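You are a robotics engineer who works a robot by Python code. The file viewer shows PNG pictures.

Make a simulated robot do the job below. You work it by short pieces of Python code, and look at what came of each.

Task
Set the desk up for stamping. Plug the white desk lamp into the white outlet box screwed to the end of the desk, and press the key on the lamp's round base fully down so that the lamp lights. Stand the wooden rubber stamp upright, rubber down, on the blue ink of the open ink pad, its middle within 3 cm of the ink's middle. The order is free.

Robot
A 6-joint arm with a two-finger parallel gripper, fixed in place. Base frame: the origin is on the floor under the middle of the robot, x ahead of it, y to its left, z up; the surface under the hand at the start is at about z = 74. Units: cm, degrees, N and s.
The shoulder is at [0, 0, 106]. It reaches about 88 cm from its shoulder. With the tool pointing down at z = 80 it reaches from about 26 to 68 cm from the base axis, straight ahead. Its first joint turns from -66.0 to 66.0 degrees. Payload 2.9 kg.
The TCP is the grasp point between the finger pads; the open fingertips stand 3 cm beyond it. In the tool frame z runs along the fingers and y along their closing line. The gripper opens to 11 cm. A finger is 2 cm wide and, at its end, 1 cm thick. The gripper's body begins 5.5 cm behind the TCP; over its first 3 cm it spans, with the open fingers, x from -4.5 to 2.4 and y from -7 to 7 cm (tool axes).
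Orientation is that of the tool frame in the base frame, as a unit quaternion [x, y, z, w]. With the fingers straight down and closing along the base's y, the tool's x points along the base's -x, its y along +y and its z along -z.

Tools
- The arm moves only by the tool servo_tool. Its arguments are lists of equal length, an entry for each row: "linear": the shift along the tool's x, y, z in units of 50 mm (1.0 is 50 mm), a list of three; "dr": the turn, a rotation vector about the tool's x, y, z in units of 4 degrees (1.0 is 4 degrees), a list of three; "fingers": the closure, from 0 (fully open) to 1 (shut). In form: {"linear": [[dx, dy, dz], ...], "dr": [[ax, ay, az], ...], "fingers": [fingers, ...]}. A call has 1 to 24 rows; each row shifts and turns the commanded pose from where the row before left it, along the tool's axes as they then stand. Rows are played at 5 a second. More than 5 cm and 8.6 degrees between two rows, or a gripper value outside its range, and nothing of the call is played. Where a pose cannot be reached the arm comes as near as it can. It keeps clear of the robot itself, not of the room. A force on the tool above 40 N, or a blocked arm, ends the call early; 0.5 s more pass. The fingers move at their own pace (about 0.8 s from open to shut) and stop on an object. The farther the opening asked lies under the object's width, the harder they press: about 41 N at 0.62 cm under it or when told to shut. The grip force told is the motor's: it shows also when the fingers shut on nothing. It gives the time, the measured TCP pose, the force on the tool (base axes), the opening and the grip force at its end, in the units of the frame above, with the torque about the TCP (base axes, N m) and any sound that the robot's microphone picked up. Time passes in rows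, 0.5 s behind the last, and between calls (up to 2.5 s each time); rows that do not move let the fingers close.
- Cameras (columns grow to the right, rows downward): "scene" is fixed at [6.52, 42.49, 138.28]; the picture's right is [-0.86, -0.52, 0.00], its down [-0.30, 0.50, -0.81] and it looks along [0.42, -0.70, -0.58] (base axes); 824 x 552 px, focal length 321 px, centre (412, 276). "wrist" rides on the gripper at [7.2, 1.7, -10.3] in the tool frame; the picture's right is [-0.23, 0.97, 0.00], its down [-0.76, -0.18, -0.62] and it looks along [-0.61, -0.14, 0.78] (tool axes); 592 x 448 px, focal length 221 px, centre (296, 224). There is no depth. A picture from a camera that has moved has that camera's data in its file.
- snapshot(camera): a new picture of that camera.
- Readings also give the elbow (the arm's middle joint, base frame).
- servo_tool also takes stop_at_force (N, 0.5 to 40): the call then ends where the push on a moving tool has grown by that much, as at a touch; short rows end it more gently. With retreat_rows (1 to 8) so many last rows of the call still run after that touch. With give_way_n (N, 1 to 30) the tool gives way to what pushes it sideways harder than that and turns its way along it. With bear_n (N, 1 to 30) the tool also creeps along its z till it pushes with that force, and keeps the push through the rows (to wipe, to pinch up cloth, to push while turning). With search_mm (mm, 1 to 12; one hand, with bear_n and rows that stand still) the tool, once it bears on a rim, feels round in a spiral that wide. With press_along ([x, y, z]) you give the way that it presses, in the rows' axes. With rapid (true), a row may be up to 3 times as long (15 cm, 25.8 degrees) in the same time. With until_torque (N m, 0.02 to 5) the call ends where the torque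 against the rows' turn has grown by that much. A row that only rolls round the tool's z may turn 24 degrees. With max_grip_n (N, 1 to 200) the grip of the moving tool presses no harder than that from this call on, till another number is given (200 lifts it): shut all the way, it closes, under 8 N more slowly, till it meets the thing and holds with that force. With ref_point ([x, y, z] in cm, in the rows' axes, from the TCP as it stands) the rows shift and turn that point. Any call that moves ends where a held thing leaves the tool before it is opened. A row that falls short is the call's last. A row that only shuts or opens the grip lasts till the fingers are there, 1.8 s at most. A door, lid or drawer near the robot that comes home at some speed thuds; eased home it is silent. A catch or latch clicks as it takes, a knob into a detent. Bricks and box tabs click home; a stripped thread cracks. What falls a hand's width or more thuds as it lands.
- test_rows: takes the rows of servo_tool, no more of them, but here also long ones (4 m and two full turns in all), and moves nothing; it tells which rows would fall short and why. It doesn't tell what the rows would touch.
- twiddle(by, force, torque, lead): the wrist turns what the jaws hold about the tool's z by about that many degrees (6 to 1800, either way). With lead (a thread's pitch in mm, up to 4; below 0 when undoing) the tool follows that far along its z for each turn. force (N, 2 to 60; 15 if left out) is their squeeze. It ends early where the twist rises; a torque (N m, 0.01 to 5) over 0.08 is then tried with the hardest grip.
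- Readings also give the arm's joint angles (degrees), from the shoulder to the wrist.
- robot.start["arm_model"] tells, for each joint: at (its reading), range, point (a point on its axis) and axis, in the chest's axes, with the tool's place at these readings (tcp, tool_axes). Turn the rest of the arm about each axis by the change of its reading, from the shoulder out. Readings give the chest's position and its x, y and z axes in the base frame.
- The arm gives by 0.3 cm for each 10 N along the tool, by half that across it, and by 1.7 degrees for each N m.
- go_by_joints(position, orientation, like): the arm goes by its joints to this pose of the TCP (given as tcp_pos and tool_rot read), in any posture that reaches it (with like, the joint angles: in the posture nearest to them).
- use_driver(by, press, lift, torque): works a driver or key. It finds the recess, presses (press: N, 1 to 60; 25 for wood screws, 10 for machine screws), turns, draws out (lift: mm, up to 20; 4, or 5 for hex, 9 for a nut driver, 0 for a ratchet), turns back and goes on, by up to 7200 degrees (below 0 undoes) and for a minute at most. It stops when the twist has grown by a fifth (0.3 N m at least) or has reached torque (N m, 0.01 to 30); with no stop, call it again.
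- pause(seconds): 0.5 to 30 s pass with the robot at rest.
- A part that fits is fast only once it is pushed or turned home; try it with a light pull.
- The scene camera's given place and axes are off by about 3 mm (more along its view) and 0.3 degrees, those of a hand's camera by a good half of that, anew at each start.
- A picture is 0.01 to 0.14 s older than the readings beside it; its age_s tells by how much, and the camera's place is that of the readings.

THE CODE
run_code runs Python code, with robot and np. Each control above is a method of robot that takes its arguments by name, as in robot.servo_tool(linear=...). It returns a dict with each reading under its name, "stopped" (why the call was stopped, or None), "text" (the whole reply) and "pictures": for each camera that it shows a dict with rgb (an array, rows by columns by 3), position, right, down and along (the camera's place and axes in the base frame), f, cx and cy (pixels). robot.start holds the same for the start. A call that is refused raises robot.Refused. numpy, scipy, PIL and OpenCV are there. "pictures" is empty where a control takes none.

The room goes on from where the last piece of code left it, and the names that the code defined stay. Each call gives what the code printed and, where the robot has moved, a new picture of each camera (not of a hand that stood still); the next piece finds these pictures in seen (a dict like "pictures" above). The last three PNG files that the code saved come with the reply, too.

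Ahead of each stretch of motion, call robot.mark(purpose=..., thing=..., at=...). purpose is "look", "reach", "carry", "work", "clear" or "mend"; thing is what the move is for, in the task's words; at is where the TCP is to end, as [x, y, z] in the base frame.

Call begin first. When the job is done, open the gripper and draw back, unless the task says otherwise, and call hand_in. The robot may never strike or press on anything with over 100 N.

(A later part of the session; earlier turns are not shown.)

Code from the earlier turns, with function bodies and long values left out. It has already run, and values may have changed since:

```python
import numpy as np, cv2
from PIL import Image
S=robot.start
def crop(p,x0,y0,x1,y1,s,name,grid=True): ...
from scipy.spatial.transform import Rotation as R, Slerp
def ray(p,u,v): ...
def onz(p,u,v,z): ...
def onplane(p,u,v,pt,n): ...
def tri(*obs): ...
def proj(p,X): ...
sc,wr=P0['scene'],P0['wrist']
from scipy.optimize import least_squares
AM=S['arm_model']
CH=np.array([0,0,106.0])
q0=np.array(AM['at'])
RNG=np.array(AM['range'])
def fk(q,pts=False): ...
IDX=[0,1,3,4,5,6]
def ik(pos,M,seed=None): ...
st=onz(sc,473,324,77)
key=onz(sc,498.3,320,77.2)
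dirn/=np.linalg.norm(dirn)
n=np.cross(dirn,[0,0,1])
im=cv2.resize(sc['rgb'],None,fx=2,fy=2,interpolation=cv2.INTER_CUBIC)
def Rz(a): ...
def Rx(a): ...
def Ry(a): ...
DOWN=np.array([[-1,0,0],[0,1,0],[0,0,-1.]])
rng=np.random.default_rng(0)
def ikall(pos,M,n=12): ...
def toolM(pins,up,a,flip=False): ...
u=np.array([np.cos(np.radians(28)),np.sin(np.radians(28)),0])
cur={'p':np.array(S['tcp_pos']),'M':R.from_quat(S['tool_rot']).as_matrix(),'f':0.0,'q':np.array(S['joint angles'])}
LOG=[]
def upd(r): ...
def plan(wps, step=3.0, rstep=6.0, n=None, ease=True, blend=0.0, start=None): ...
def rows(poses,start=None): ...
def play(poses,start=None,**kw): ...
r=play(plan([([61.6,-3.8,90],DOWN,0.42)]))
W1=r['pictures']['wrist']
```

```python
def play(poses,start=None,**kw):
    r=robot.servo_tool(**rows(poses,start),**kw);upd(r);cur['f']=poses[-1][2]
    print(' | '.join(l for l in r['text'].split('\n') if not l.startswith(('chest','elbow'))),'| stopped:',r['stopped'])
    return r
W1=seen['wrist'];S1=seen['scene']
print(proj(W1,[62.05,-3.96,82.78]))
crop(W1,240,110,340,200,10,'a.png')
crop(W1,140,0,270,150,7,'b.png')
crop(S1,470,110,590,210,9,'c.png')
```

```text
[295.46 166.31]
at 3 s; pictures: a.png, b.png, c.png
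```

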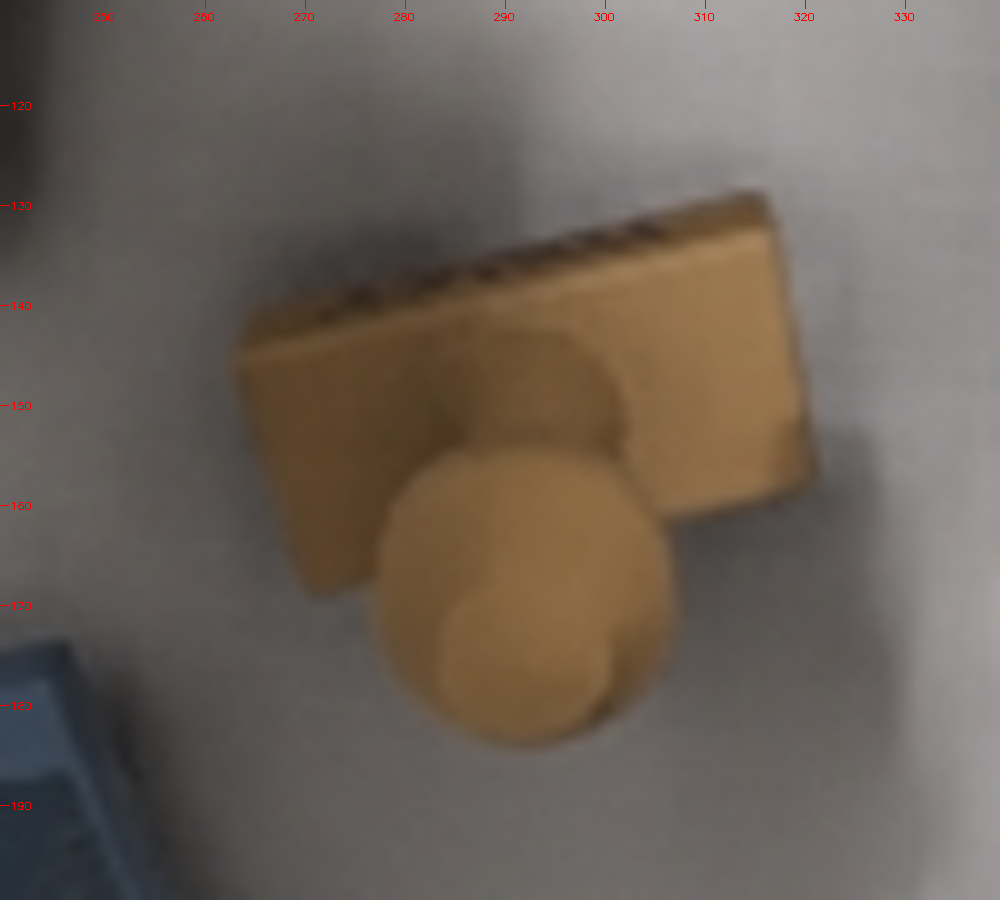

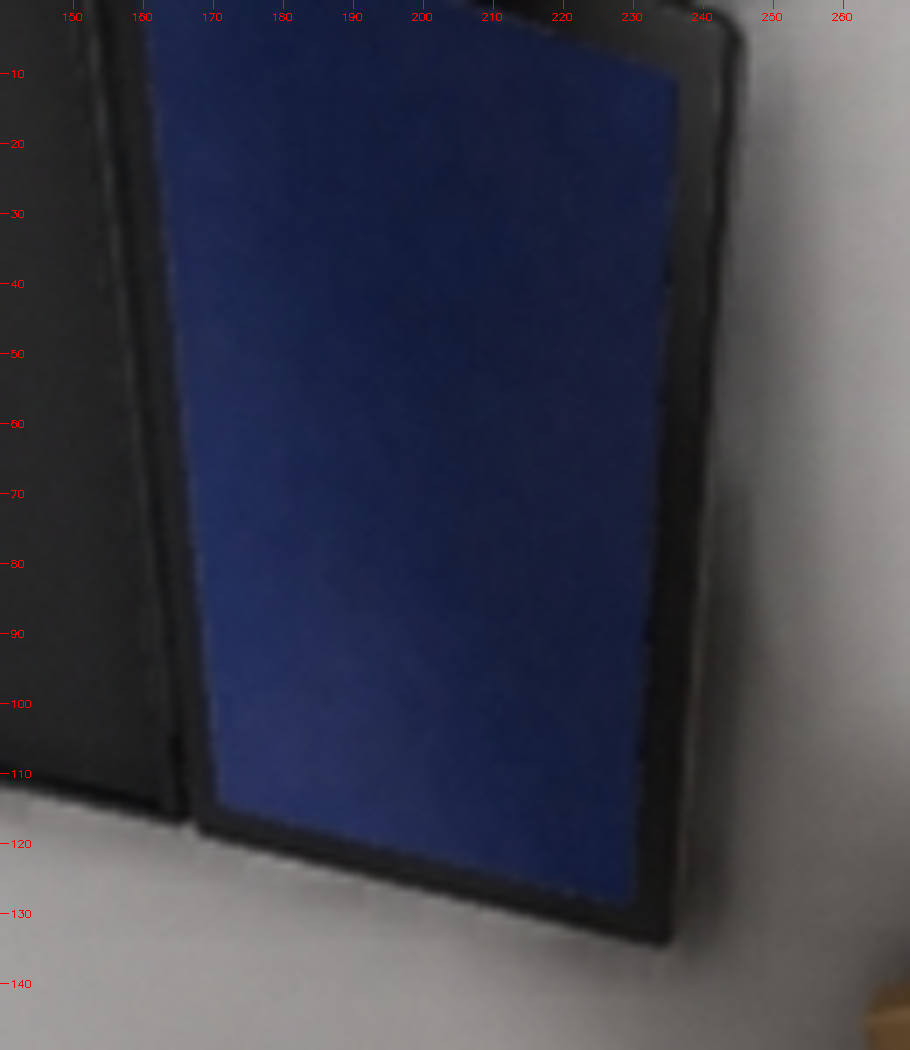

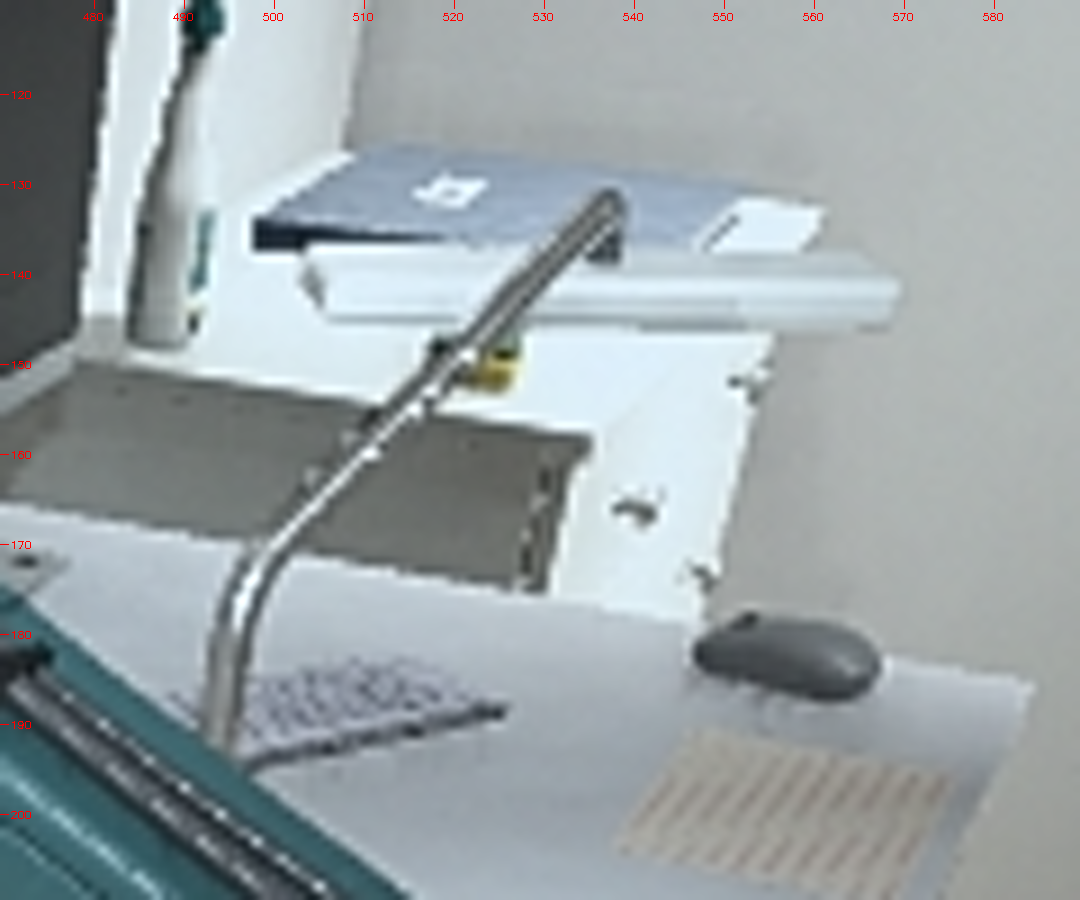

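```python
print('knob',tri((sc,325,294.7),(wr,257.5,204.7),(W1,292.2,169)),tri((wr,257.5,204.7),(W1,292.2,169)),tri((sc,325,294.7),(W1,292.2,169)))
for o in [((sc,316.7,312),(wr,275.5,195.7),(W1,321.7,158)),((sc,324.3,315.5),(wr,272.3,184.5),(W1,317,132.3)),((sc,338.5,303),(wr,246,190),(W1,263,145.2)),
  ((sc,351.7,301.3),(wr,229,182.5),(W1,230,129)),((sc,369.3,295),(wr,200.5,176.8),(W1,170.3,114.3)),((sc,365,320.7),(wr,232.5,139.8),(W1,236.7,10.5))]:
    print(tri(*o),tri(*o[1:]),tri(o[0],o[2]))
print([onz(W1,*uv,78) for uv in [(321.7,158),(317,132.3),(263,145.2),(270.3,169.7)]])
for z in (120,122,123): print([onz(S1,*uv,z) for uv in [(504,138),(506,145),(569,141),(567,146),(537,139)]])
```

```text
knob (array([62.39, -4.24, 82.36]), array([0.18, 0.18, 0.1 ])) (array([62.75, -4.47, 81.5 ]), array([0.05, 0.05])) (array([62.5 , -4.28, 82.37]), array([0.11, 0.11]))
(array([64.07, -1.45, 77.32]), array([0.12, 0.21, 0.11])) (array([64.48, -1.55, 76.35]), array([0.08, 0.08])) (array([64.18, -1.52, 77.33]), array([0.05, 0.05]))
(array([61.31, -1.46, 77.26]), array([0.13, 0.28, 0.16])) (array([61.83, -1.57, 75.83]), array([0.02, 0.02])) (array([61.41, -1.58, 77.28]), array([0.01, 0.01]))
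(array([61.07, -7.11, 77.8 ]), array([0.11, 0.27, 0.18])) (array([61.82, -7.65, 75.83]), array([0.05, 0.05])) (array([61.22, -7.21, 77.79]), array([0.05, 0.05]))
(array([ 58.9 , -10.13,  77.14]), array([0.18, 0.26, 0.27])) (array([ 59.53, -10.81,  75.16]), array([0.11, 0.11])) (array([ 59.05, -10.19,  77.15]), array([0.19, 0.19]))
(array([ 56.44, -15.45,  76.81]), array([0.17, 0.24, 0.25])) (array([ 56.79, -16.29,  75.16]), array([0.08, 0.08])) (array([ 56.56, -15.44,  76.85]), array([0.18, 0.18]))
(array([50.96, -6.18, 76.42]), array([0.2 , 0.28, 0.21])) (array([51.01, -6.38, 75.26]), array([0.03, 0.03])) (array([51.1 , -6.26, 76.47]), array([0.13, 0.13]))
[array([63.86, -1.56, 78.  ]), array([61.18, -1.61, 78.  ]), array([61.19, -7.13, 78.  ]), array([63.9, -7.2, 78. ])]
[array([ 30.02, -39.95, 120.  ]), array([ 27.51, -33.61, 120.  ]), array([ 15.98, -44.88, 120.  ]), array([ 15.56, -39.76, 120.  ]), array([ 22.91, -43.03, 120.  ])]
[array([ 27.45, -30.93, 122.  ]), array([ 25.22, -25.29, 122.  ]), array([ 14.95, -35.32, 122.  ]), array([ 14.57, -30.76, 122.  ]), array([ 21.12, -33.67, 122.  ])]
[array([ 26.17, -26.42, 123.  ]), array([ 24.07, -21.12, 123.  ]), array([ 14.43, -30.54, 123.  ]), array([ 14.08, -26.26, 123.  ]), array([ 20.22, -28.99, 123.  ])]
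at 3 s; pictures: none, as the robot has not moved
```

```python
robot.mark(purpose='reach',thing='wooden rubber stamp',at=[62.6,-4.35,81.9])
ps=plan([([62.6,-4.35,85.5],DOWN,0.47),([62.6,-4.35,81.9],DOWN,0.52)],step=2.0,blend=1)
r=play(ps)
W2=robot.snapshot(camera='wrist')['pictures']['wrist']
r=play([(cur['p'],cur['M'],1.0)],max_grip_n=20)
crop(W2,200,100,400,280,5,'a.png')
```

```text
time: 4.8 | tcp_pos: [62.66, -4.22, 81.93] | tool_rot: [-0.001, 1.0, -0.003, -0.003] | force: [0.0, 0.1, 0.4] | ft_torque: [0.03, 0.01, 0.02] | width: 5.25 | grip_force: 0.0 | joint angles: [3.7, 68.5, 0.0, 54.9, 0.6, 57.1, -4.3] | joints allow a turn about the tool's z of: [170.0, -160.0] | stopped: None
time: 6.4 | tcp_pos: [62.63, -4.25, 81.9] | tool_rot: [0.0, 1.0, -0.001, -0.002] | force: [-0.6, -0.5, 0.2] | mean force: [0.26, -0.06, 0.19] | ft_torque: [-0.03, -0.04, 0.0] | width: 2.79 | grip_force: 16.9 | joint angles: [3.8, 68.3, 0.0, 55.3, 0.2, 56.6, -4.1] | joints allow a turn about the tool's z of: [170.0, -160.0] | stopped: None
at 6 s; pictures: scene, wrist, a.png
```

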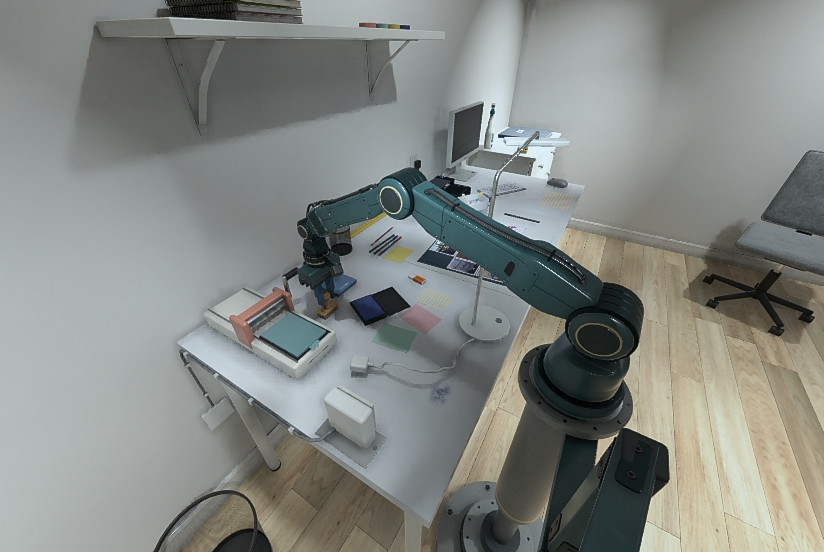

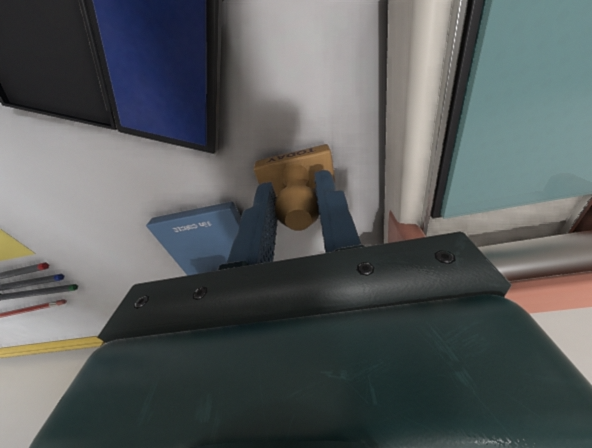

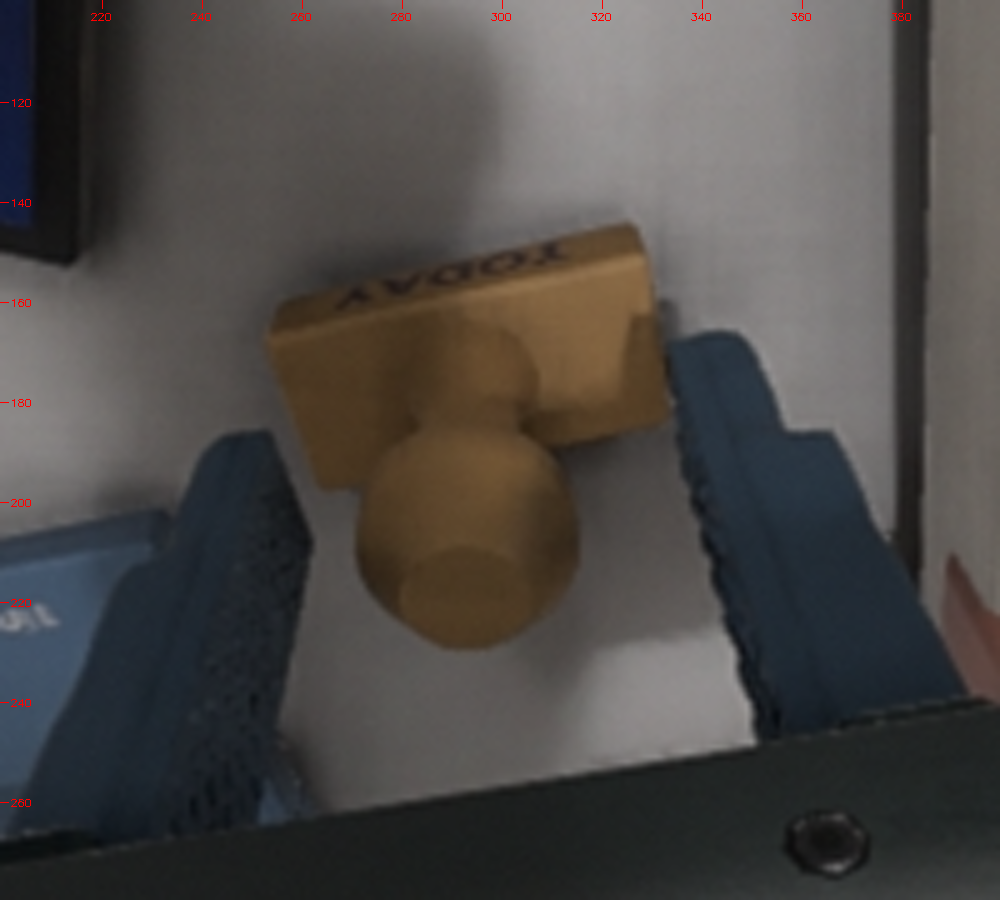

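```python
W3=seen['wrist']
print('knob',tri((wr,257.5,204.7),(W1,292.2,169),(W2,293.3,206.5)))
print('ink corner',tri((wr,229,182.5),(W1,230,129),(W2,205.7,145)))
robot.mark(purpose='carry',thing='wooden rubber stamp',at=[53.8,-11.15,83.3])
Mi=Rz(63)@DOWN
r=play(plan([([62.3,-4.5,86.2],Rz(3)@DOWN,1),([54.2,-10.9,87],Rz(60)@DOWN,1),([53.8,-11.15,85.0],Mi,1)],step=2.2,rstep=7,blend=1))
```

```text
knob (array([62.94, -4.56, 80.93]), array([0.14, 0.12, 0.2 ]))
ink corner (array([ 59.49, -10.78,  75.18]), array([0.13, 0.11, 0.08]))
time: 9.9 | tcp_pos: [53.69, -11.11, 85.06] | tool_rot: [-0.525, 0.851, 0.001, 0.001] | force: [-0.3, -0.4, 0.1] | ft_torque: [0.03, 0.01, 0.0] | width: 2.79 | grip_force: 16.5 | joint angles: [11.7, 53.2, 0.0, 83.1, -0.1, 43.7, -74.8] | joints allow a turn about the tool's z of: [240.0, -90.0] | stopped: None
at 10 s; pictures: scene, wrist
```

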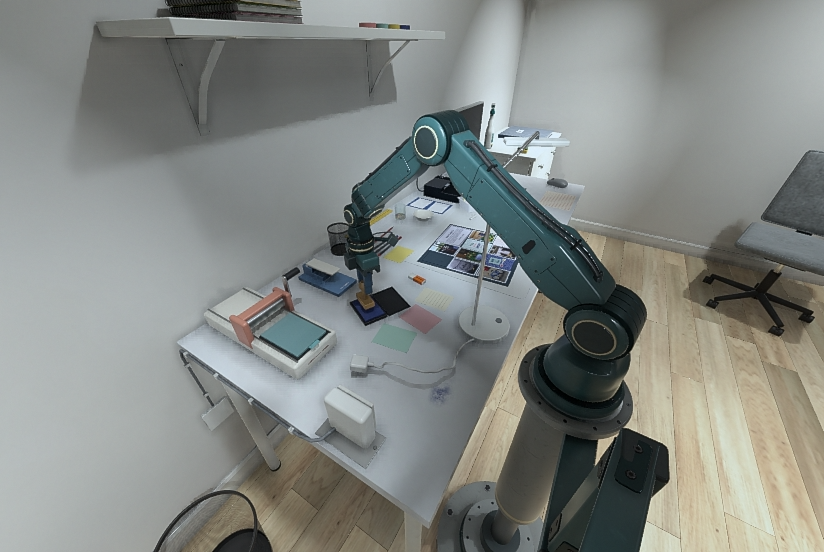

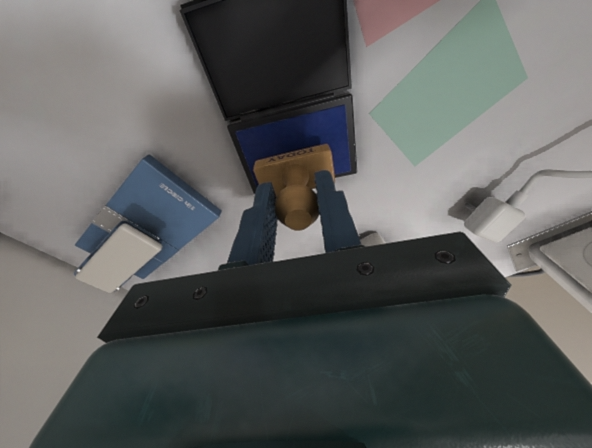

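```python
W4=seen['wrist']
print([onz(W4,*uv,75.2) for uv in [(233,130),(345,105),(351,172)]])
robot.mark(purpose='carry',thing='wooden rubber stamp',at=[53.7,-11.35,83.1])
r=play(plan([([53.7,-11.35,84.0],Mi,1),([53.7,-11.35,82.4],Mi,1)],step=0.3,ease=False),stop_at_force=2.5)
crop(W4,430,130,592,320,6,'a.png')
```

```text
[array([ 56.82, -15.96,  75.2 ]), array([ 48.3 , -11.34,  75.2 ]), array([51.02, -5.93, 75.2 ])]
time: 12.0 | tcp_pos: [53.77, -11.37, 83.33] | tool_rot: [-0.52, 0.854, 0.0, 0.001] | force: [1.1, -0.2, -0.2] | ft_torque: [-0.02, -0.02, 0.0] | width: 2.78 | grip_force: 16.8 | joint angles: [12.0, 55.2, 0.0, 82.6, -0.1, 42.1, -74.6] | joints allow a turn about the tool's z of: [240.0, -90.0] | stopped in row 8: the force on the tool changed by as much as was asked; the commanded pose now lies on the row's line, as far along as the tool got | stopped: stopped in row 8: the force on the tool changed by as much as was asked; the commanded pose now lies on the row's line, as far along as the tool got
at 12 s; pictures: scene, wrist, a.png
```

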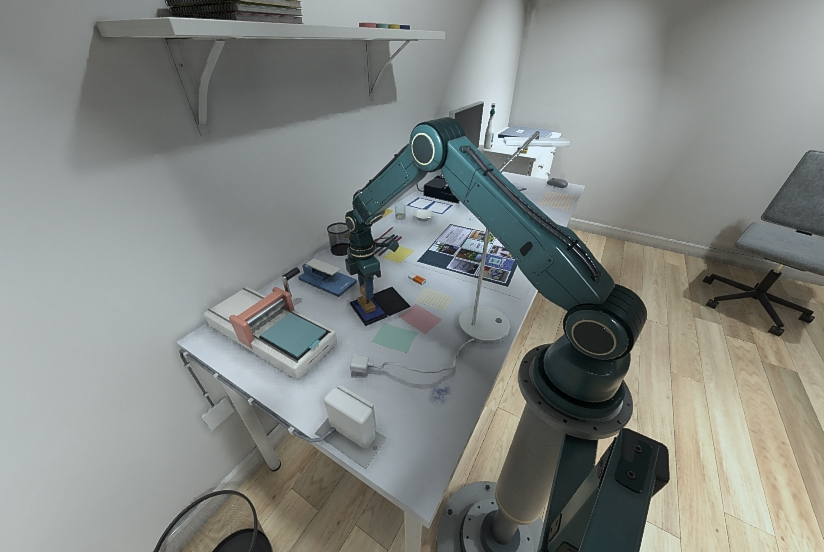

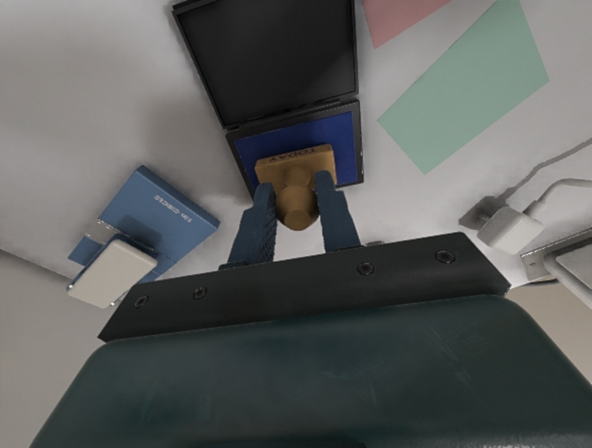

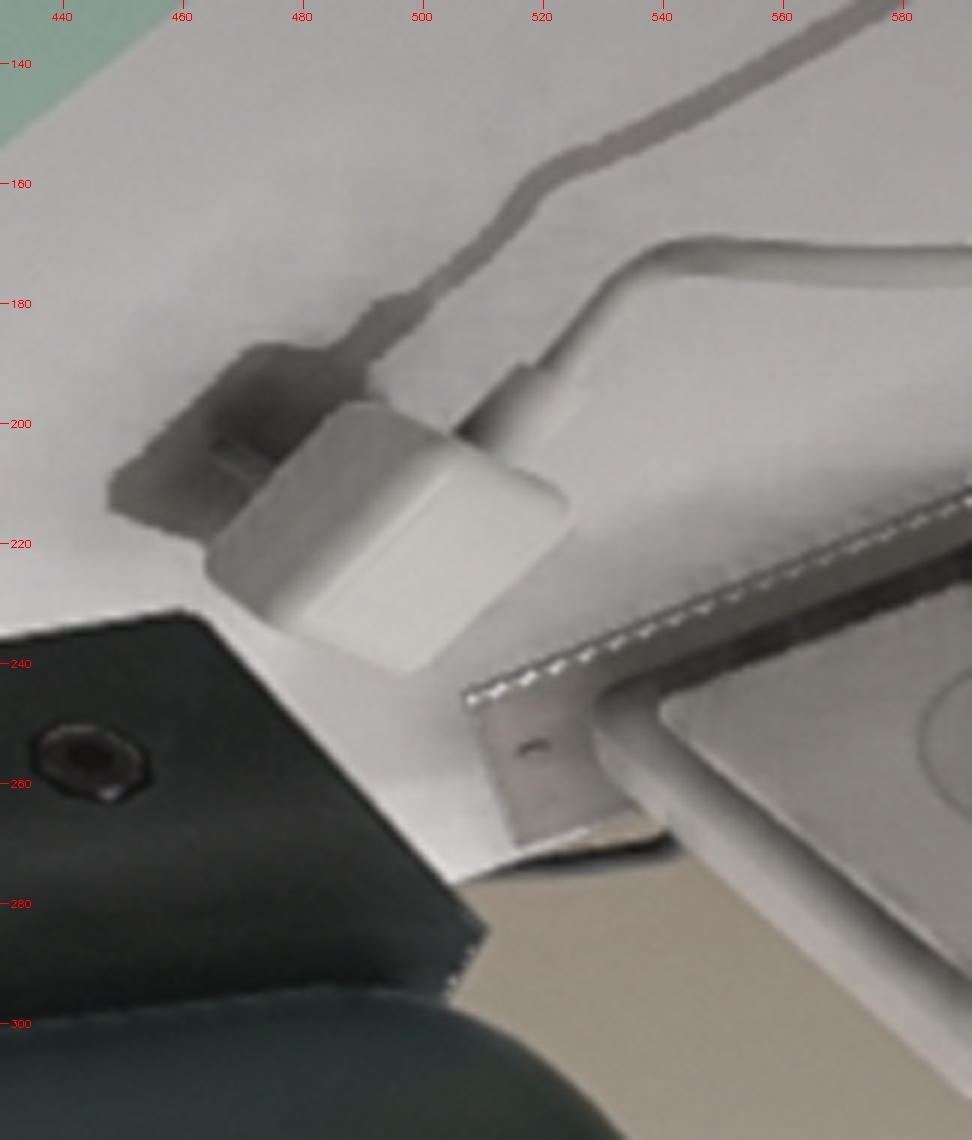

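```python
W5=seen['wrist']
# camera in tool frame
Mt=cur['M'];camT={k:Mt.T@W5[k] for k in('right','down','along')};camT['position']=Mt.T@(W5['position']-cur['p'])
print(camT)
def camat(p,M):
    c={k:M@camT[k] for k in('right','down','along')};c['position']=np.array(p)+M@camT['position'];c.update(f=W5['f'],cx=296,cy=224);return c
for p,yaw in [([53.7,-11.3,91],63),([50,-5,91],63),([47,0,90],63),([45,3,88],63),([47,0,90],50),([45,3,88],45),([43,6,86],28),([46,2,86],63)]:
    c=camat(p,Rz(yaw)@DOWN);print(p,yaw,c['position'],proj(c,[[34.5,16.5,79.5],[42.3,6.7,78]]).round().tolist())
```

```text
{'right': array([-0.23,  0.97, -0.  ]), 'down': array([-0.76, -0.18, -0.62]), 'along': array([-0.61, -0.14,  0.78]), 'position': array([  7.12,   1.8 , -10.39])}
[53.7, -11.3, 91] 63 [ 48.86 -16.83 101.39] [[559.0, 217.0], [462.0, 193.0]]
[50, -5, 91] 63 [ 45.16 -10.53 101.39] [[516.0, 200.0], [412.0, 174.0]]
[47, 0, 90] 63 [ 42.16  -5.53 100.39] [[483.0, 190.0], [369.0, 162.0]]
[45, 3, 88] 63 [40.16 -2.53 98.39] [[466.0, 191.0], [341.0, 161.0]]
[47, 0, 90] 50 [ 41.04  -4.3  100.39] [[514.0, 146.0], [376.0, 145.0]]
[45, 3, 88] 45 [38.69 -0.76 98.39] [[500.0, 134.0], [344.0, 146.0]]
[43, 6, 86] 28 [35.86  4.25 96.39] [[484.0, 84.0], [304.0, 152.0]]
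[46, 2, 86] 63 [41.16 -3.53 96.39] [[494.0, 203.0], [360.0, 171.0]]
at 12 s; pictures: none, as the robot has not moved
```

```python
robot.mark(purpose='clear',thing='wooden rubber stamp',at=[47.5,-0.5,88.5])
p=cur['p'].copy()
ps=[(p,cur['M'],0.45)]
ps+=plan([([p[0],p[1],90],Mi,0.45),([47.5,-0.5,88.5],Rz(55)@DOWN,0.4)],step=2.6,blend=1,start=(p,cur['M'],0.45))
r=play(ps)
W6=robot.snapshot(camera='wrist')['pictures']['wrist']
crop(W6,440,100,592,260,6,'a.png')
crop(W6,340,110,440,200,10,'b.png')
```

```text
time: 15.1 | tcp_pos: [47.63, -0.58, 88.4] | tool_rot: [-0.462, 0.887, 0.0, -0.002] | force: [-0.4, 0.0, 0.0] | ft_torque: [-0.02, 0.05, 0.02] | width: 6.48 | grip_force: 0.1 | joint angles: [0.6, 41.3, 0.0, 101.5, 0.1, 37.4, -55.6] | joints allow a turn about the tool's z of: [220.0, -110.0] | stopped: None
at 15 s; pictures: scene, wrist, a.png, b.png
```

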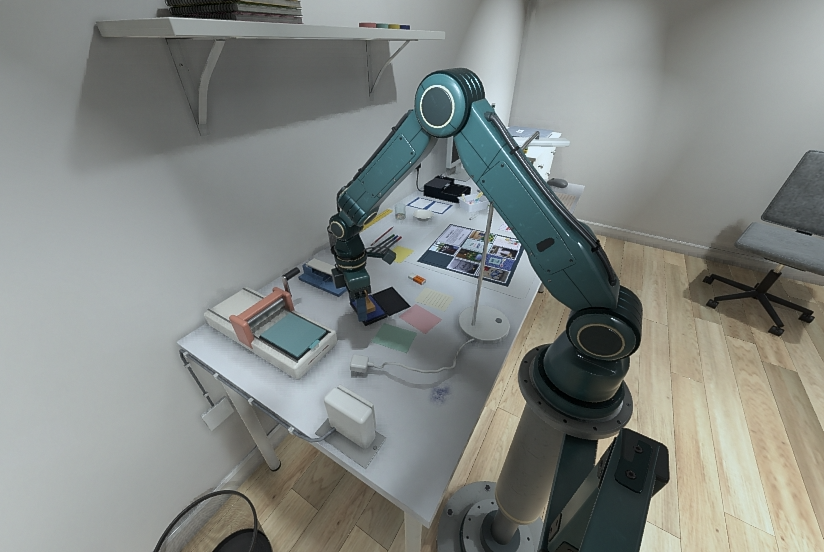

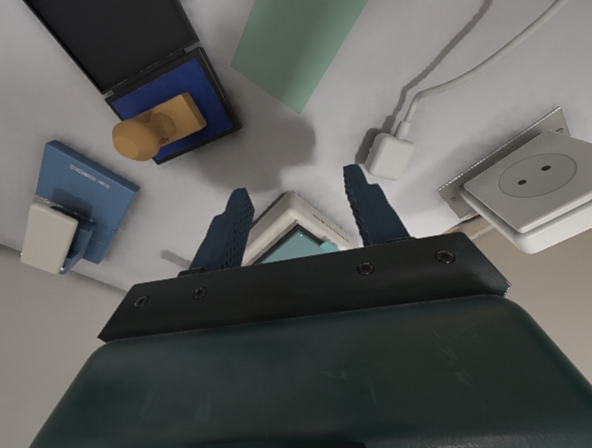

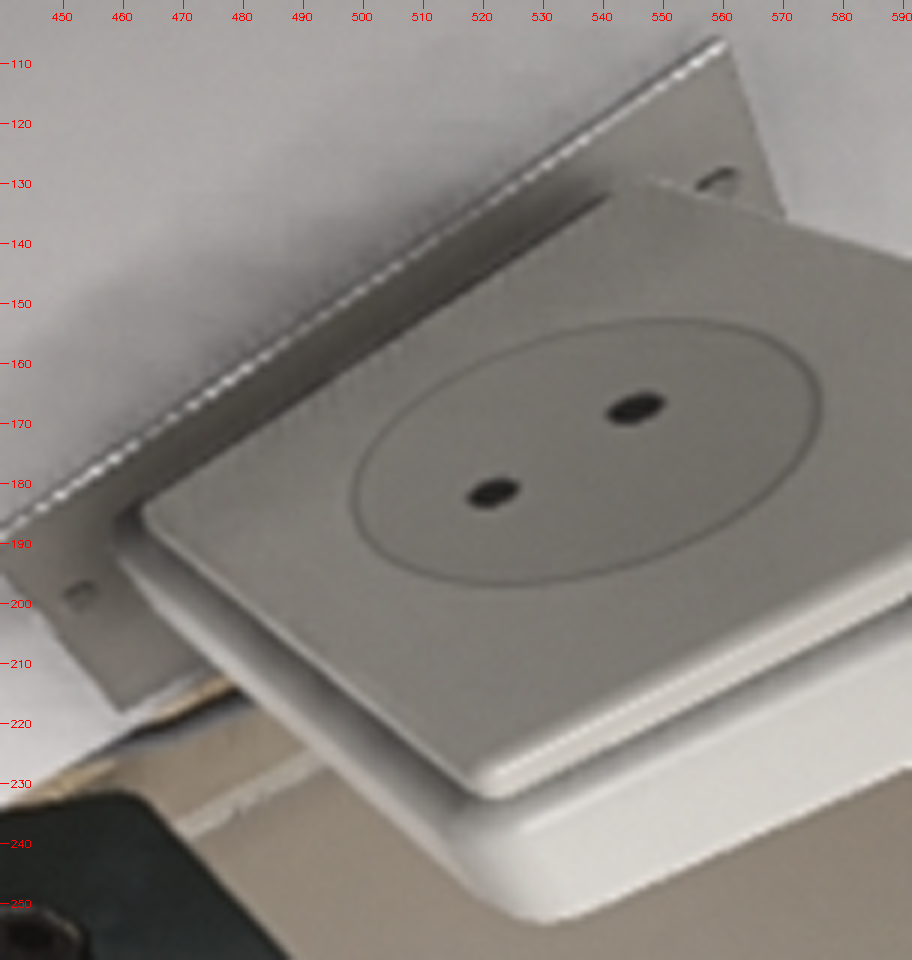

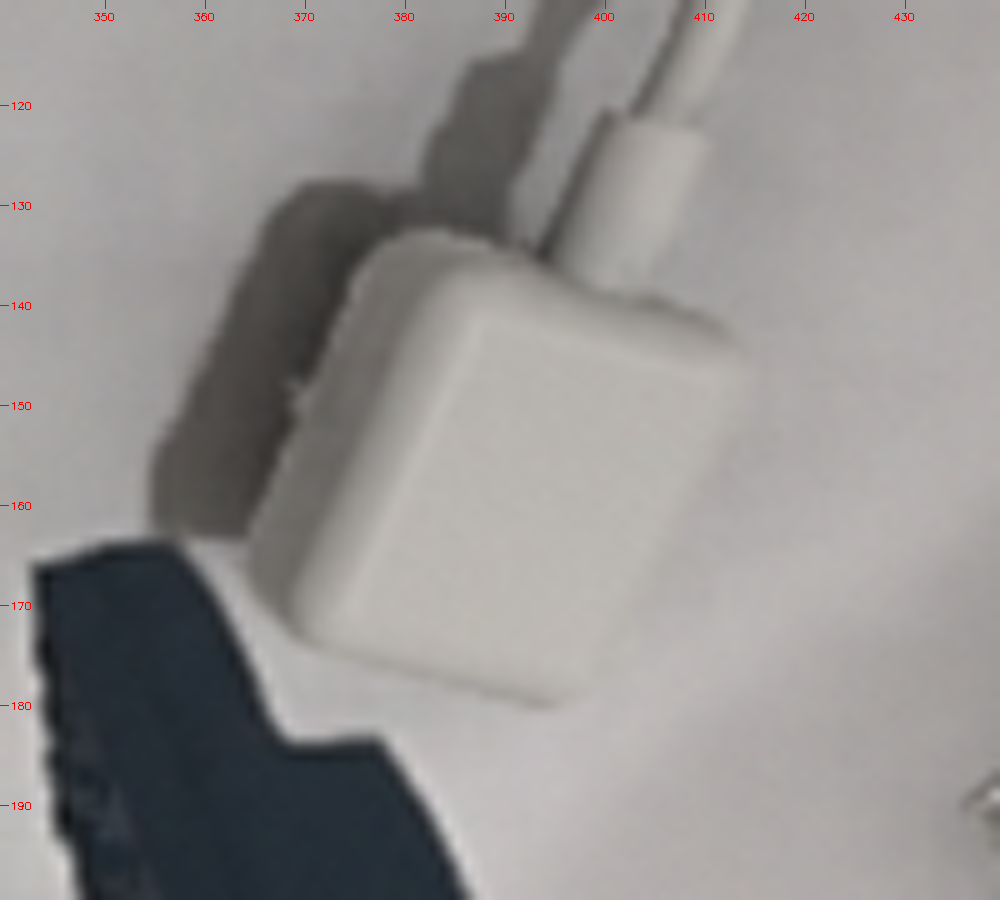

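```python
from scipy.ndimage import map_coordinates
S6=seen['scene']
for nm,W,r_ in [('0',wr,S),('1',W1,LOG[0]),('2',W2,LOG[1]),('3',W3,LOG[2]),('4',W4,LOG[3]),('5',W5,LOG[4]),('6',W6,LOG[5]),('6b',seen['wrist'],LOG[5])]:
    M=R.from_quat(r_['tool_rot']).as_matrix()
    print(nm,M.T@(W['position']-np.array(r_['tcp_pos'])),np.round(M.T@W['along'],4).tolist(),np.round(M.T@W['right'],4).tolist(),W['position'],fk(r_['joint angles'])[0]-r_['tcp_pos'])
quads={'green':[onz(wr,*uv,74) for uv in [(173.5,60),(212,37),(245,104.5),(210.7,120.7)]],
 'pink':[onz(wr,*uv,74) for uv in [(114.5,47.5),(161.5,45.5),(183.7,114.7),(143.8,116.5)]],
 'ink':[onz(wr,*uv,75.25) for uv in [(229,182.5),(200.5,176.8),(199.5,132.5),(232.5,139.8)]],
 'plate':[np.array(x) for x in [(40.65,16.89,74.2),(40.69,23.62,74.2),(28.0,23.62,74.2),(28.0,16.89,74.2)]]}
def overlay(W,polys,name,s=2,box=None):
    x0,y0,x1,y1=box or (0,0,W['rgb'].shape[1],W['rgb'].shape[0])
    im=np.ascontiguousarray(cv2.resize(W['rgb'][y0:y1,x0:x1],None,fx=s,fy=s,interpolation=cv2.INTER_CUBIC))
    for P in polys:
        uv=(proj(W,np.array(P))-[x0,y0]+0.5)*s-0.5
        if len(uv)==1: cv2.circle(im,tuple(int(x) for x in uv[0]*16),40,(255,0,0),1,cv2.LINE_AA,4)
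        else: cv2.polylines(im,[np.round(uv*16).astype(np.int32)],True,(255,0,0),1,cv2.LINE_AA,4)
    if name: Image.fromarray(im).save(name)
    return im
overlay(W6,quads.values(),'a.png');overlay(W4,quads.values(),'b.png');_=overlay(sc,quads.values(),'c.png',5,(290,280,490,480))
```

```text
0 [  7.19   1.6  -10.5 ] [-0.6069, -0.1442, 0.7816] [-0.2274, 0.9738, 0.003] [ 40.15   8.86 119.13] [-0.01  0.05  0.01]
1 [  7.11   1.75 -10.49] [-0.6072, -0.1403, 0.7821] [-0.2253, 0.9743, -0.0002] [ 54.34  -2.15 100.43] [0.17 0.13 0.06]
2 [  7.3    1.61 -10.28] [-0.6057, -0.141, 0.783] [-0.2275, 0.9738, -0.0006] [55.42 -2.56 92.24] [-0.03 -0.   -0.07]
3 [  7.28   1.65 -10.38] [-0.6068, -0.1409, 0.7823] [-0.2268, 0.9739, -0.0005] [55.39 -2.58 92.31] [ 0.02  0.03 -0.01]
4 [  7.11   1.69 -10.33] [-0.605, -0.1457, 0.7829] [-0.2319, 0.9728, 0.0018] [ 48.98 -16.73  95.37] [ 0.04  0.02 -0.1 ]
5 [  7.12   1.8  -10.39] [-0.606, -0.1409, 0.7829] [-0.227, 0.9739, -0.0004] [ 48.88 -16.88  93.71] [ 0.05 -0.03 -0.08]
6 [  7.26   1.76 -10.49] [-0.6082, -0.1417, 0.781] [-0.2262, 0.9741, 0.0007] [42.06 -5.5  98.92] [-0.05  0.05  0.01]
6b [  7.26   1.76 -10.49] [-0.6082, -0.1417, 0.781] [-0.2262, 0.9741, 0.0007] [42.06 -5.5  98.92] [-0.05  0.05  0.01]
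at 15 s; pictures: a.png, b.png, c.png
```

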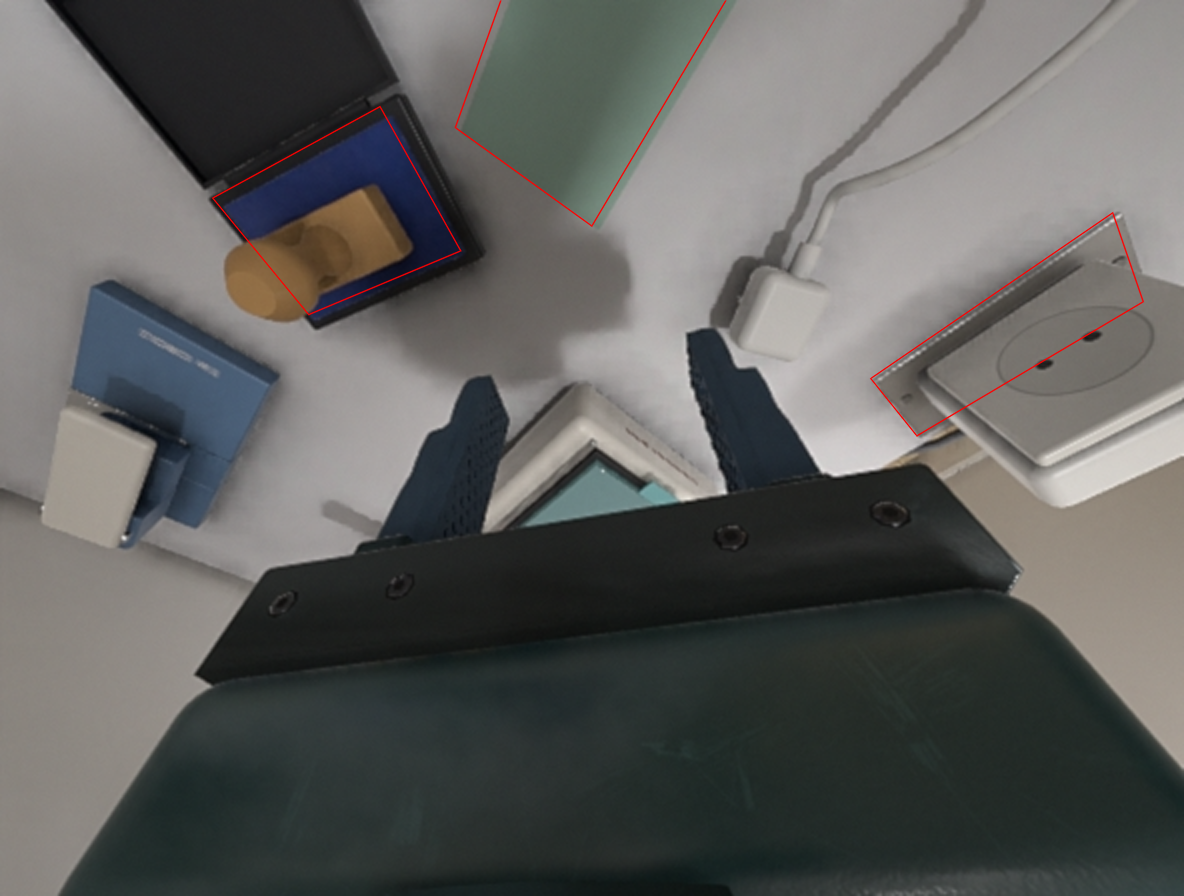

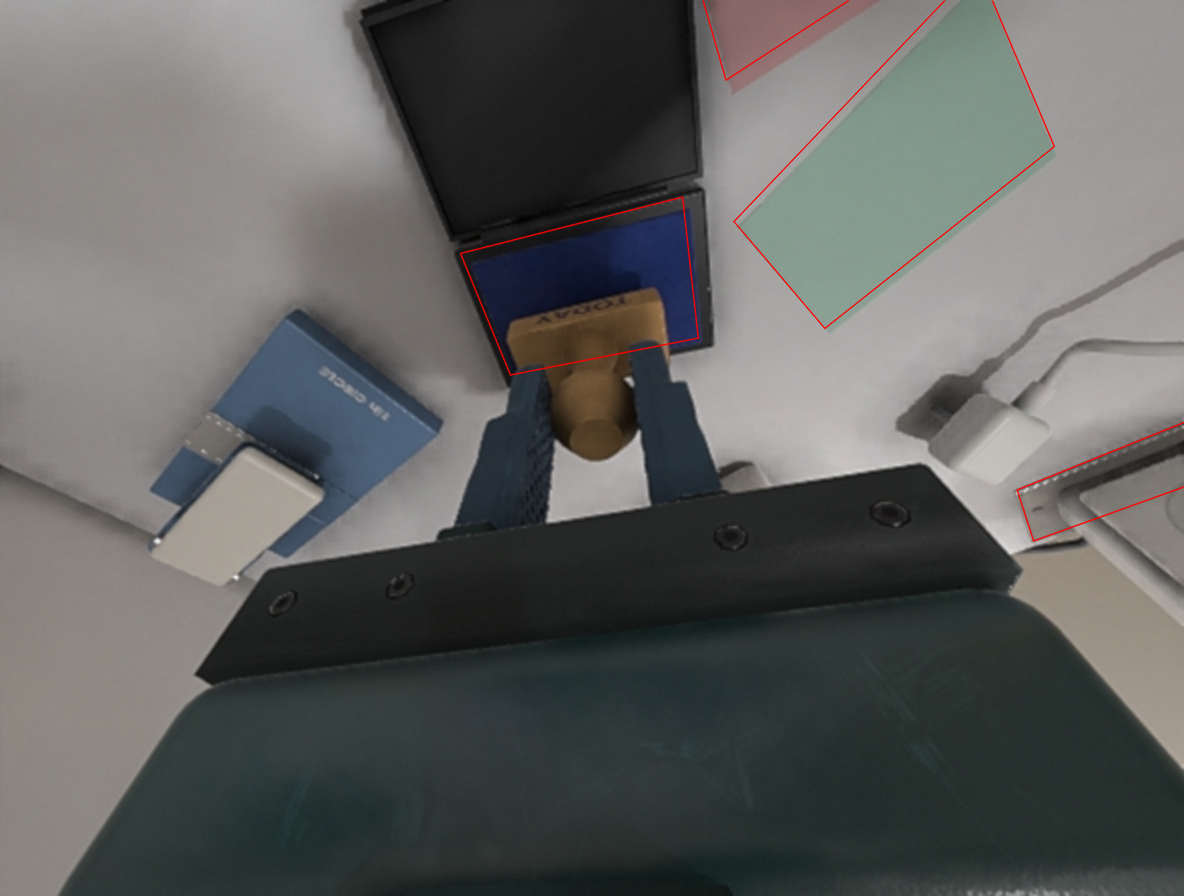

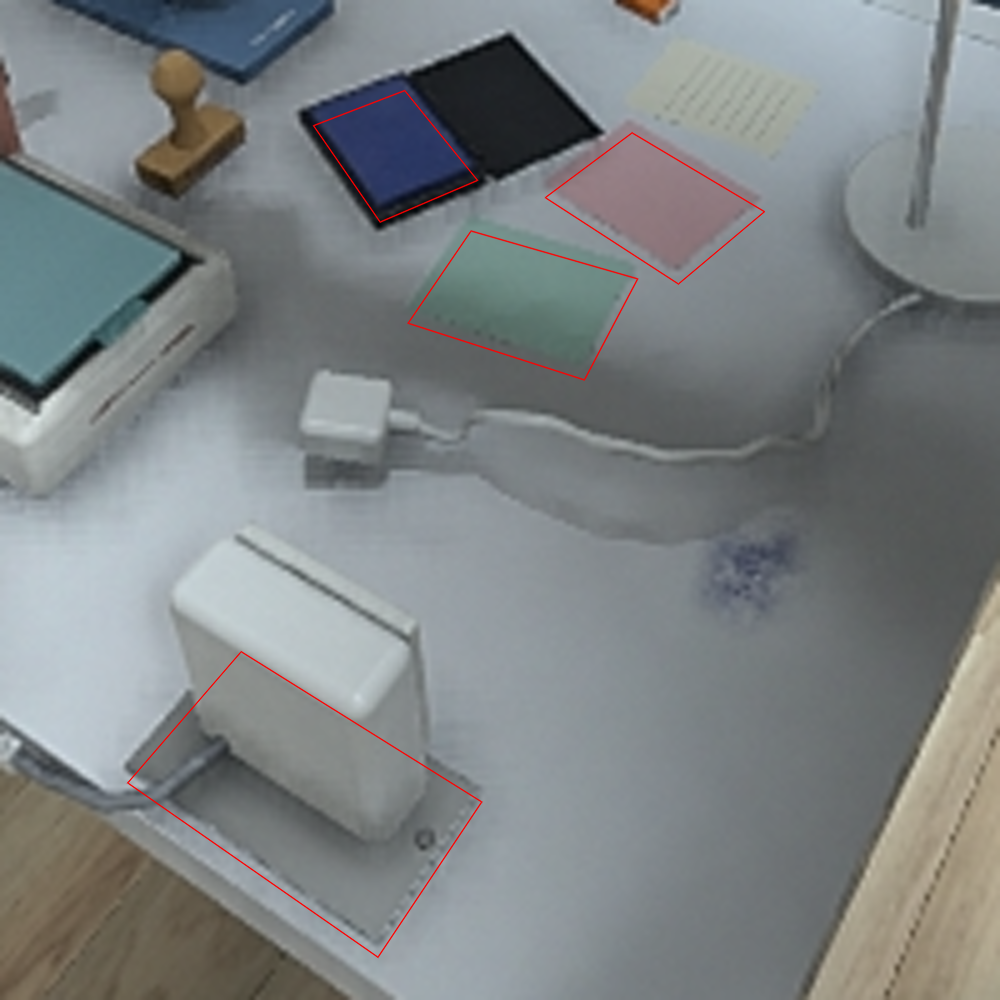

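```python
def corr(W,d):
    B=np.stack([W['right'],W['down'],W['along']],1);U,_,Vt=np.linalg.svd(B);B=U@Vt
    B2=B@R.from_rotvec(np.radians(d[3:6])).as_matrix()
    return dict(rgb=W.get('rgb'),position=np.array(W['position'])+B@d[:3],right=B2[:,0],down=B2[:,1],along=B2[:,2],f=W['f'],cx=W['cx']-0.5,cy=W['cy']-0.5)
def feat(W,kind):
    I=W['rgb'].astype(float);r,g,b=I[...,0],I[...,1],I[...,2]
    return {'green':g-r,'pink':r-g,'ink':b-r,'lum':I.mean(2)}[kind]
def edgepts(W,A,B,kind,inward,rad=7,minc=8):
    F=feat(W,kind);H,Wd=F.shape;out=[]
    Xs=np.linspace(A,B,40)[3:-3]
    for X in Xs:
        if (X-W['position'])@W['along']<3: continue
        u=proj(W,X);t=proj(W,X+(B-A)*0.01)-u;t/=np.linalg.norm(t);n=np.array([-t[1],t[0]])
        if (proj(W,X+(inward-X)*0.01)-u)@n<0:n=-n
        if not(rad+2<u[0]<Wd-rad-3 and rad+2<u[1]<H-rad-3):continue
        s=np.arange(-rad,rad+.01,0.25);P=u+s[:,None]*n
        v=map_coordinates(F,[P[:,1],P[:,0]],order=1)
        g=np.convolve(np.gradient(v),np.ones(7)/7,'same');k=np.argmax(g)
        if k<10 or k>len(s)-11:continue
        lo,hi=v[k-10],v[k+10]
        if hi-lo<minc or (kind=='ink' and (lo<-8 or hi<15)):continue
        w=np.diff(v[k-10:k+11]);c=(w*(s[k-10:k+10]+.125)).sum()/w.sum()
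        out.append(u+c*n)
    out=np.array(out)
    if len(out)<8:return None
    for it in range(3):
        m=out.mean(0);n=np.linalg.svd(out-m)[2][1];e=(out-m)@n;out=out[np.abs(e)<max(0.3,2*np.std(e))]
    m=out.mean(0);V=np.linalg.svd(out-m)[2];a=(out-m)@V[0]
    if np.std((out-m)@V[1])>0.4 or len(out)<7:return None
    return np.array([m+V[0]*a.min(),m+V[0]*a.max()])
views={'sc':sc,'0':wr,'1':W1,'2':W2,'4':W4,'5':W5,'6':W6}
names=['green','pink','ink']
def getobs(cams,Q):
    obs=[]
    for vn,W in cams.items():
        for qn in names:
            q=np.array(Q[qn])
            for i in range(4):
                e=edgepts(W,q[i],q[(i+1)%4],qn,q.mean(0),rad=9)
                if e is not None:obs.append((vn,qn,i,e))
    return obs
pobs={'p0':[('0',347.4,36.7),('4',507.2,245.3),('6',437.3,190.3)],'p1':[('0',392.6,23.6),('4',515.6,271),('6',460,218.5),('sc',314.3,433)],'p3':[('6',560.3,106.3),('sc',385.7,437)]}
wv=[v for v in views if v!='sc']
def unpack(x):
    dw,ds=x[:6],x[6:12];zd,zi=x[12:14];Q={};k=14
    for qn in names:
        Q[qn]=np.c_[x[k:k+8].reshape(4,2),np.full(4,zi if qn=='ink' else zd)];k+=8
    Pp={}
    for pn in pobs: Pp[pn]=np.r_[x[k:k+2],zd+0.2];k+=2
    cams={'sc':corr(sc,ds)}
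    for v in wv: cams[v]=corr(views[v],dw+x[k:k+6]);k+=6
    return cams,Q,Pp
x0=np.r_[np.zeros(12),74,75.3,np.concatenate([np.array(quads[q])[:,:2].ravel() for q in names]),40.65,16.9,40.7,23.6,28,16.9,np.zeros(6*len(wv))]
def res(x):
    cams,Q,Pp=unpack(x);o=[]
    for vn,qn,i,e in obs:
        W=cams[vn];n=np.cross(Q[qn][i]-W['position'],Q[qn][(i+1)%4]-W['position'])
        l=np.array([n@W['right'],n@W['down'],n@W['along']]);l/=np.hypot(l[0],l[1])
        o+=list(((e[:,0]-W['cx'])*l[0]+(e[:,1]-W['cy'])*l[1]+W['f']*l[2])/0.3)
    for pn,L in pobs.items():
        for vn,u,v in L:o+=list((proj(cams[vn],Pp[pn])-[u,v])/0.7)
    o+=list(x[:6]/[.18,.18,.3,.2,.2,.2])+list(x[6:12]/[.3,.3,.6,.3,.3,.3])
    o+=list(x[-6*len(wv):]/np.tile([.04,.04,.04,.08,.08,.08],len(wv)))
    return np.array(o)
x=x0
for it in range(2):
    cams,Q,_=unpack(x);obs=getobs(cams,Q)
    rr=least_squares(res,x,loss='soft_l1',f_scale=2);x=rr.x
    print(len(obs),np.sqrt(np.mean(rr.fun**2)),x[:14])
sd=np.sqrt(np.diag(np.linalg.inv(rr.jac.T@rr.jac)));print(sd[:14])
cams,Q,Pp=unpack(x);print(Q,Pp,x[-6*len(wv):].reshape(-1,6));DW=x[:6].copy();DS=x[6:12].copy();ZD=x[12]
for q in Q.values():print(np.linalg.norm(q-np.roll(q,1,0),axis=1))
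```

```text
48 0.5005389722501796 [-0.05 -0.05 -0.28  0.27  0.17  0.12  0.09  0.18 -0.24 -0.37 -0.01 -0.14
 74.24 75.43]
53 0.49161432500600494 [-0.04 -0.05 -0.32  0.22  0.14  0.09  0.09  0.19 -0.23 -0.35 -0.01 -0.14
 74.26 75.48]
[0.07 0.15 0.2  0.12 0.11 0.13 0.24 0.27 0.3  0.17 0.14 0.18 0.24 0.24]
{'green': array([[ 36.71, -10.85,  74.26],
       [ 35.52,  -3.35,  74.26],
       [ 45.54,  -1.78,  74.26],
       [ 46.72,  -9.28,  74.26]]), 'pink': array([[ 33.22, -19.04,  74.26],
       [ 34.68, -11.59,  74.26],
       [ 44.64, -13.52,  74.26],
       [ 43.17, -20.97,  74.26]]), 'ink': array([[ 59.23, -10.6 ,  75.48],
       [ 56.51, -15.94,  75.48],
       [ 47.97, -11.57,  75.48],
       [ 50.67,  -6.24,  75.48]])} {'p0': array([40.32, 17.19, 74.46]), 'p1': array([40.35, 23.96, 74.46]), 'p3': array([27.44, 17.22, 74.46])} [[ 0.01 -0.02  0.02  0.08  0.05  0.03]
 [-0.01 -0.02 -0.    0.04 -0.02  0.01]
 [ 0.    0.05 -0.01 -0.04 -0.02 -0.03]
 [ 0.02  0.01 -0.05 -0.02  0.13 -0.02]
 [-0.07 -0.01  0.01  0.01 -0.08 -0.05]
 [ 0.03  0.01  0.03 -0.02 -0.02  0.08]]
[10.14  7.59 10.14  7.59]
[10.14  7.59 10.14  7.6 ]
[9.6  5.99 9.59 5.98]
at 15 s; pictures: none, as the robot has not moved
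```

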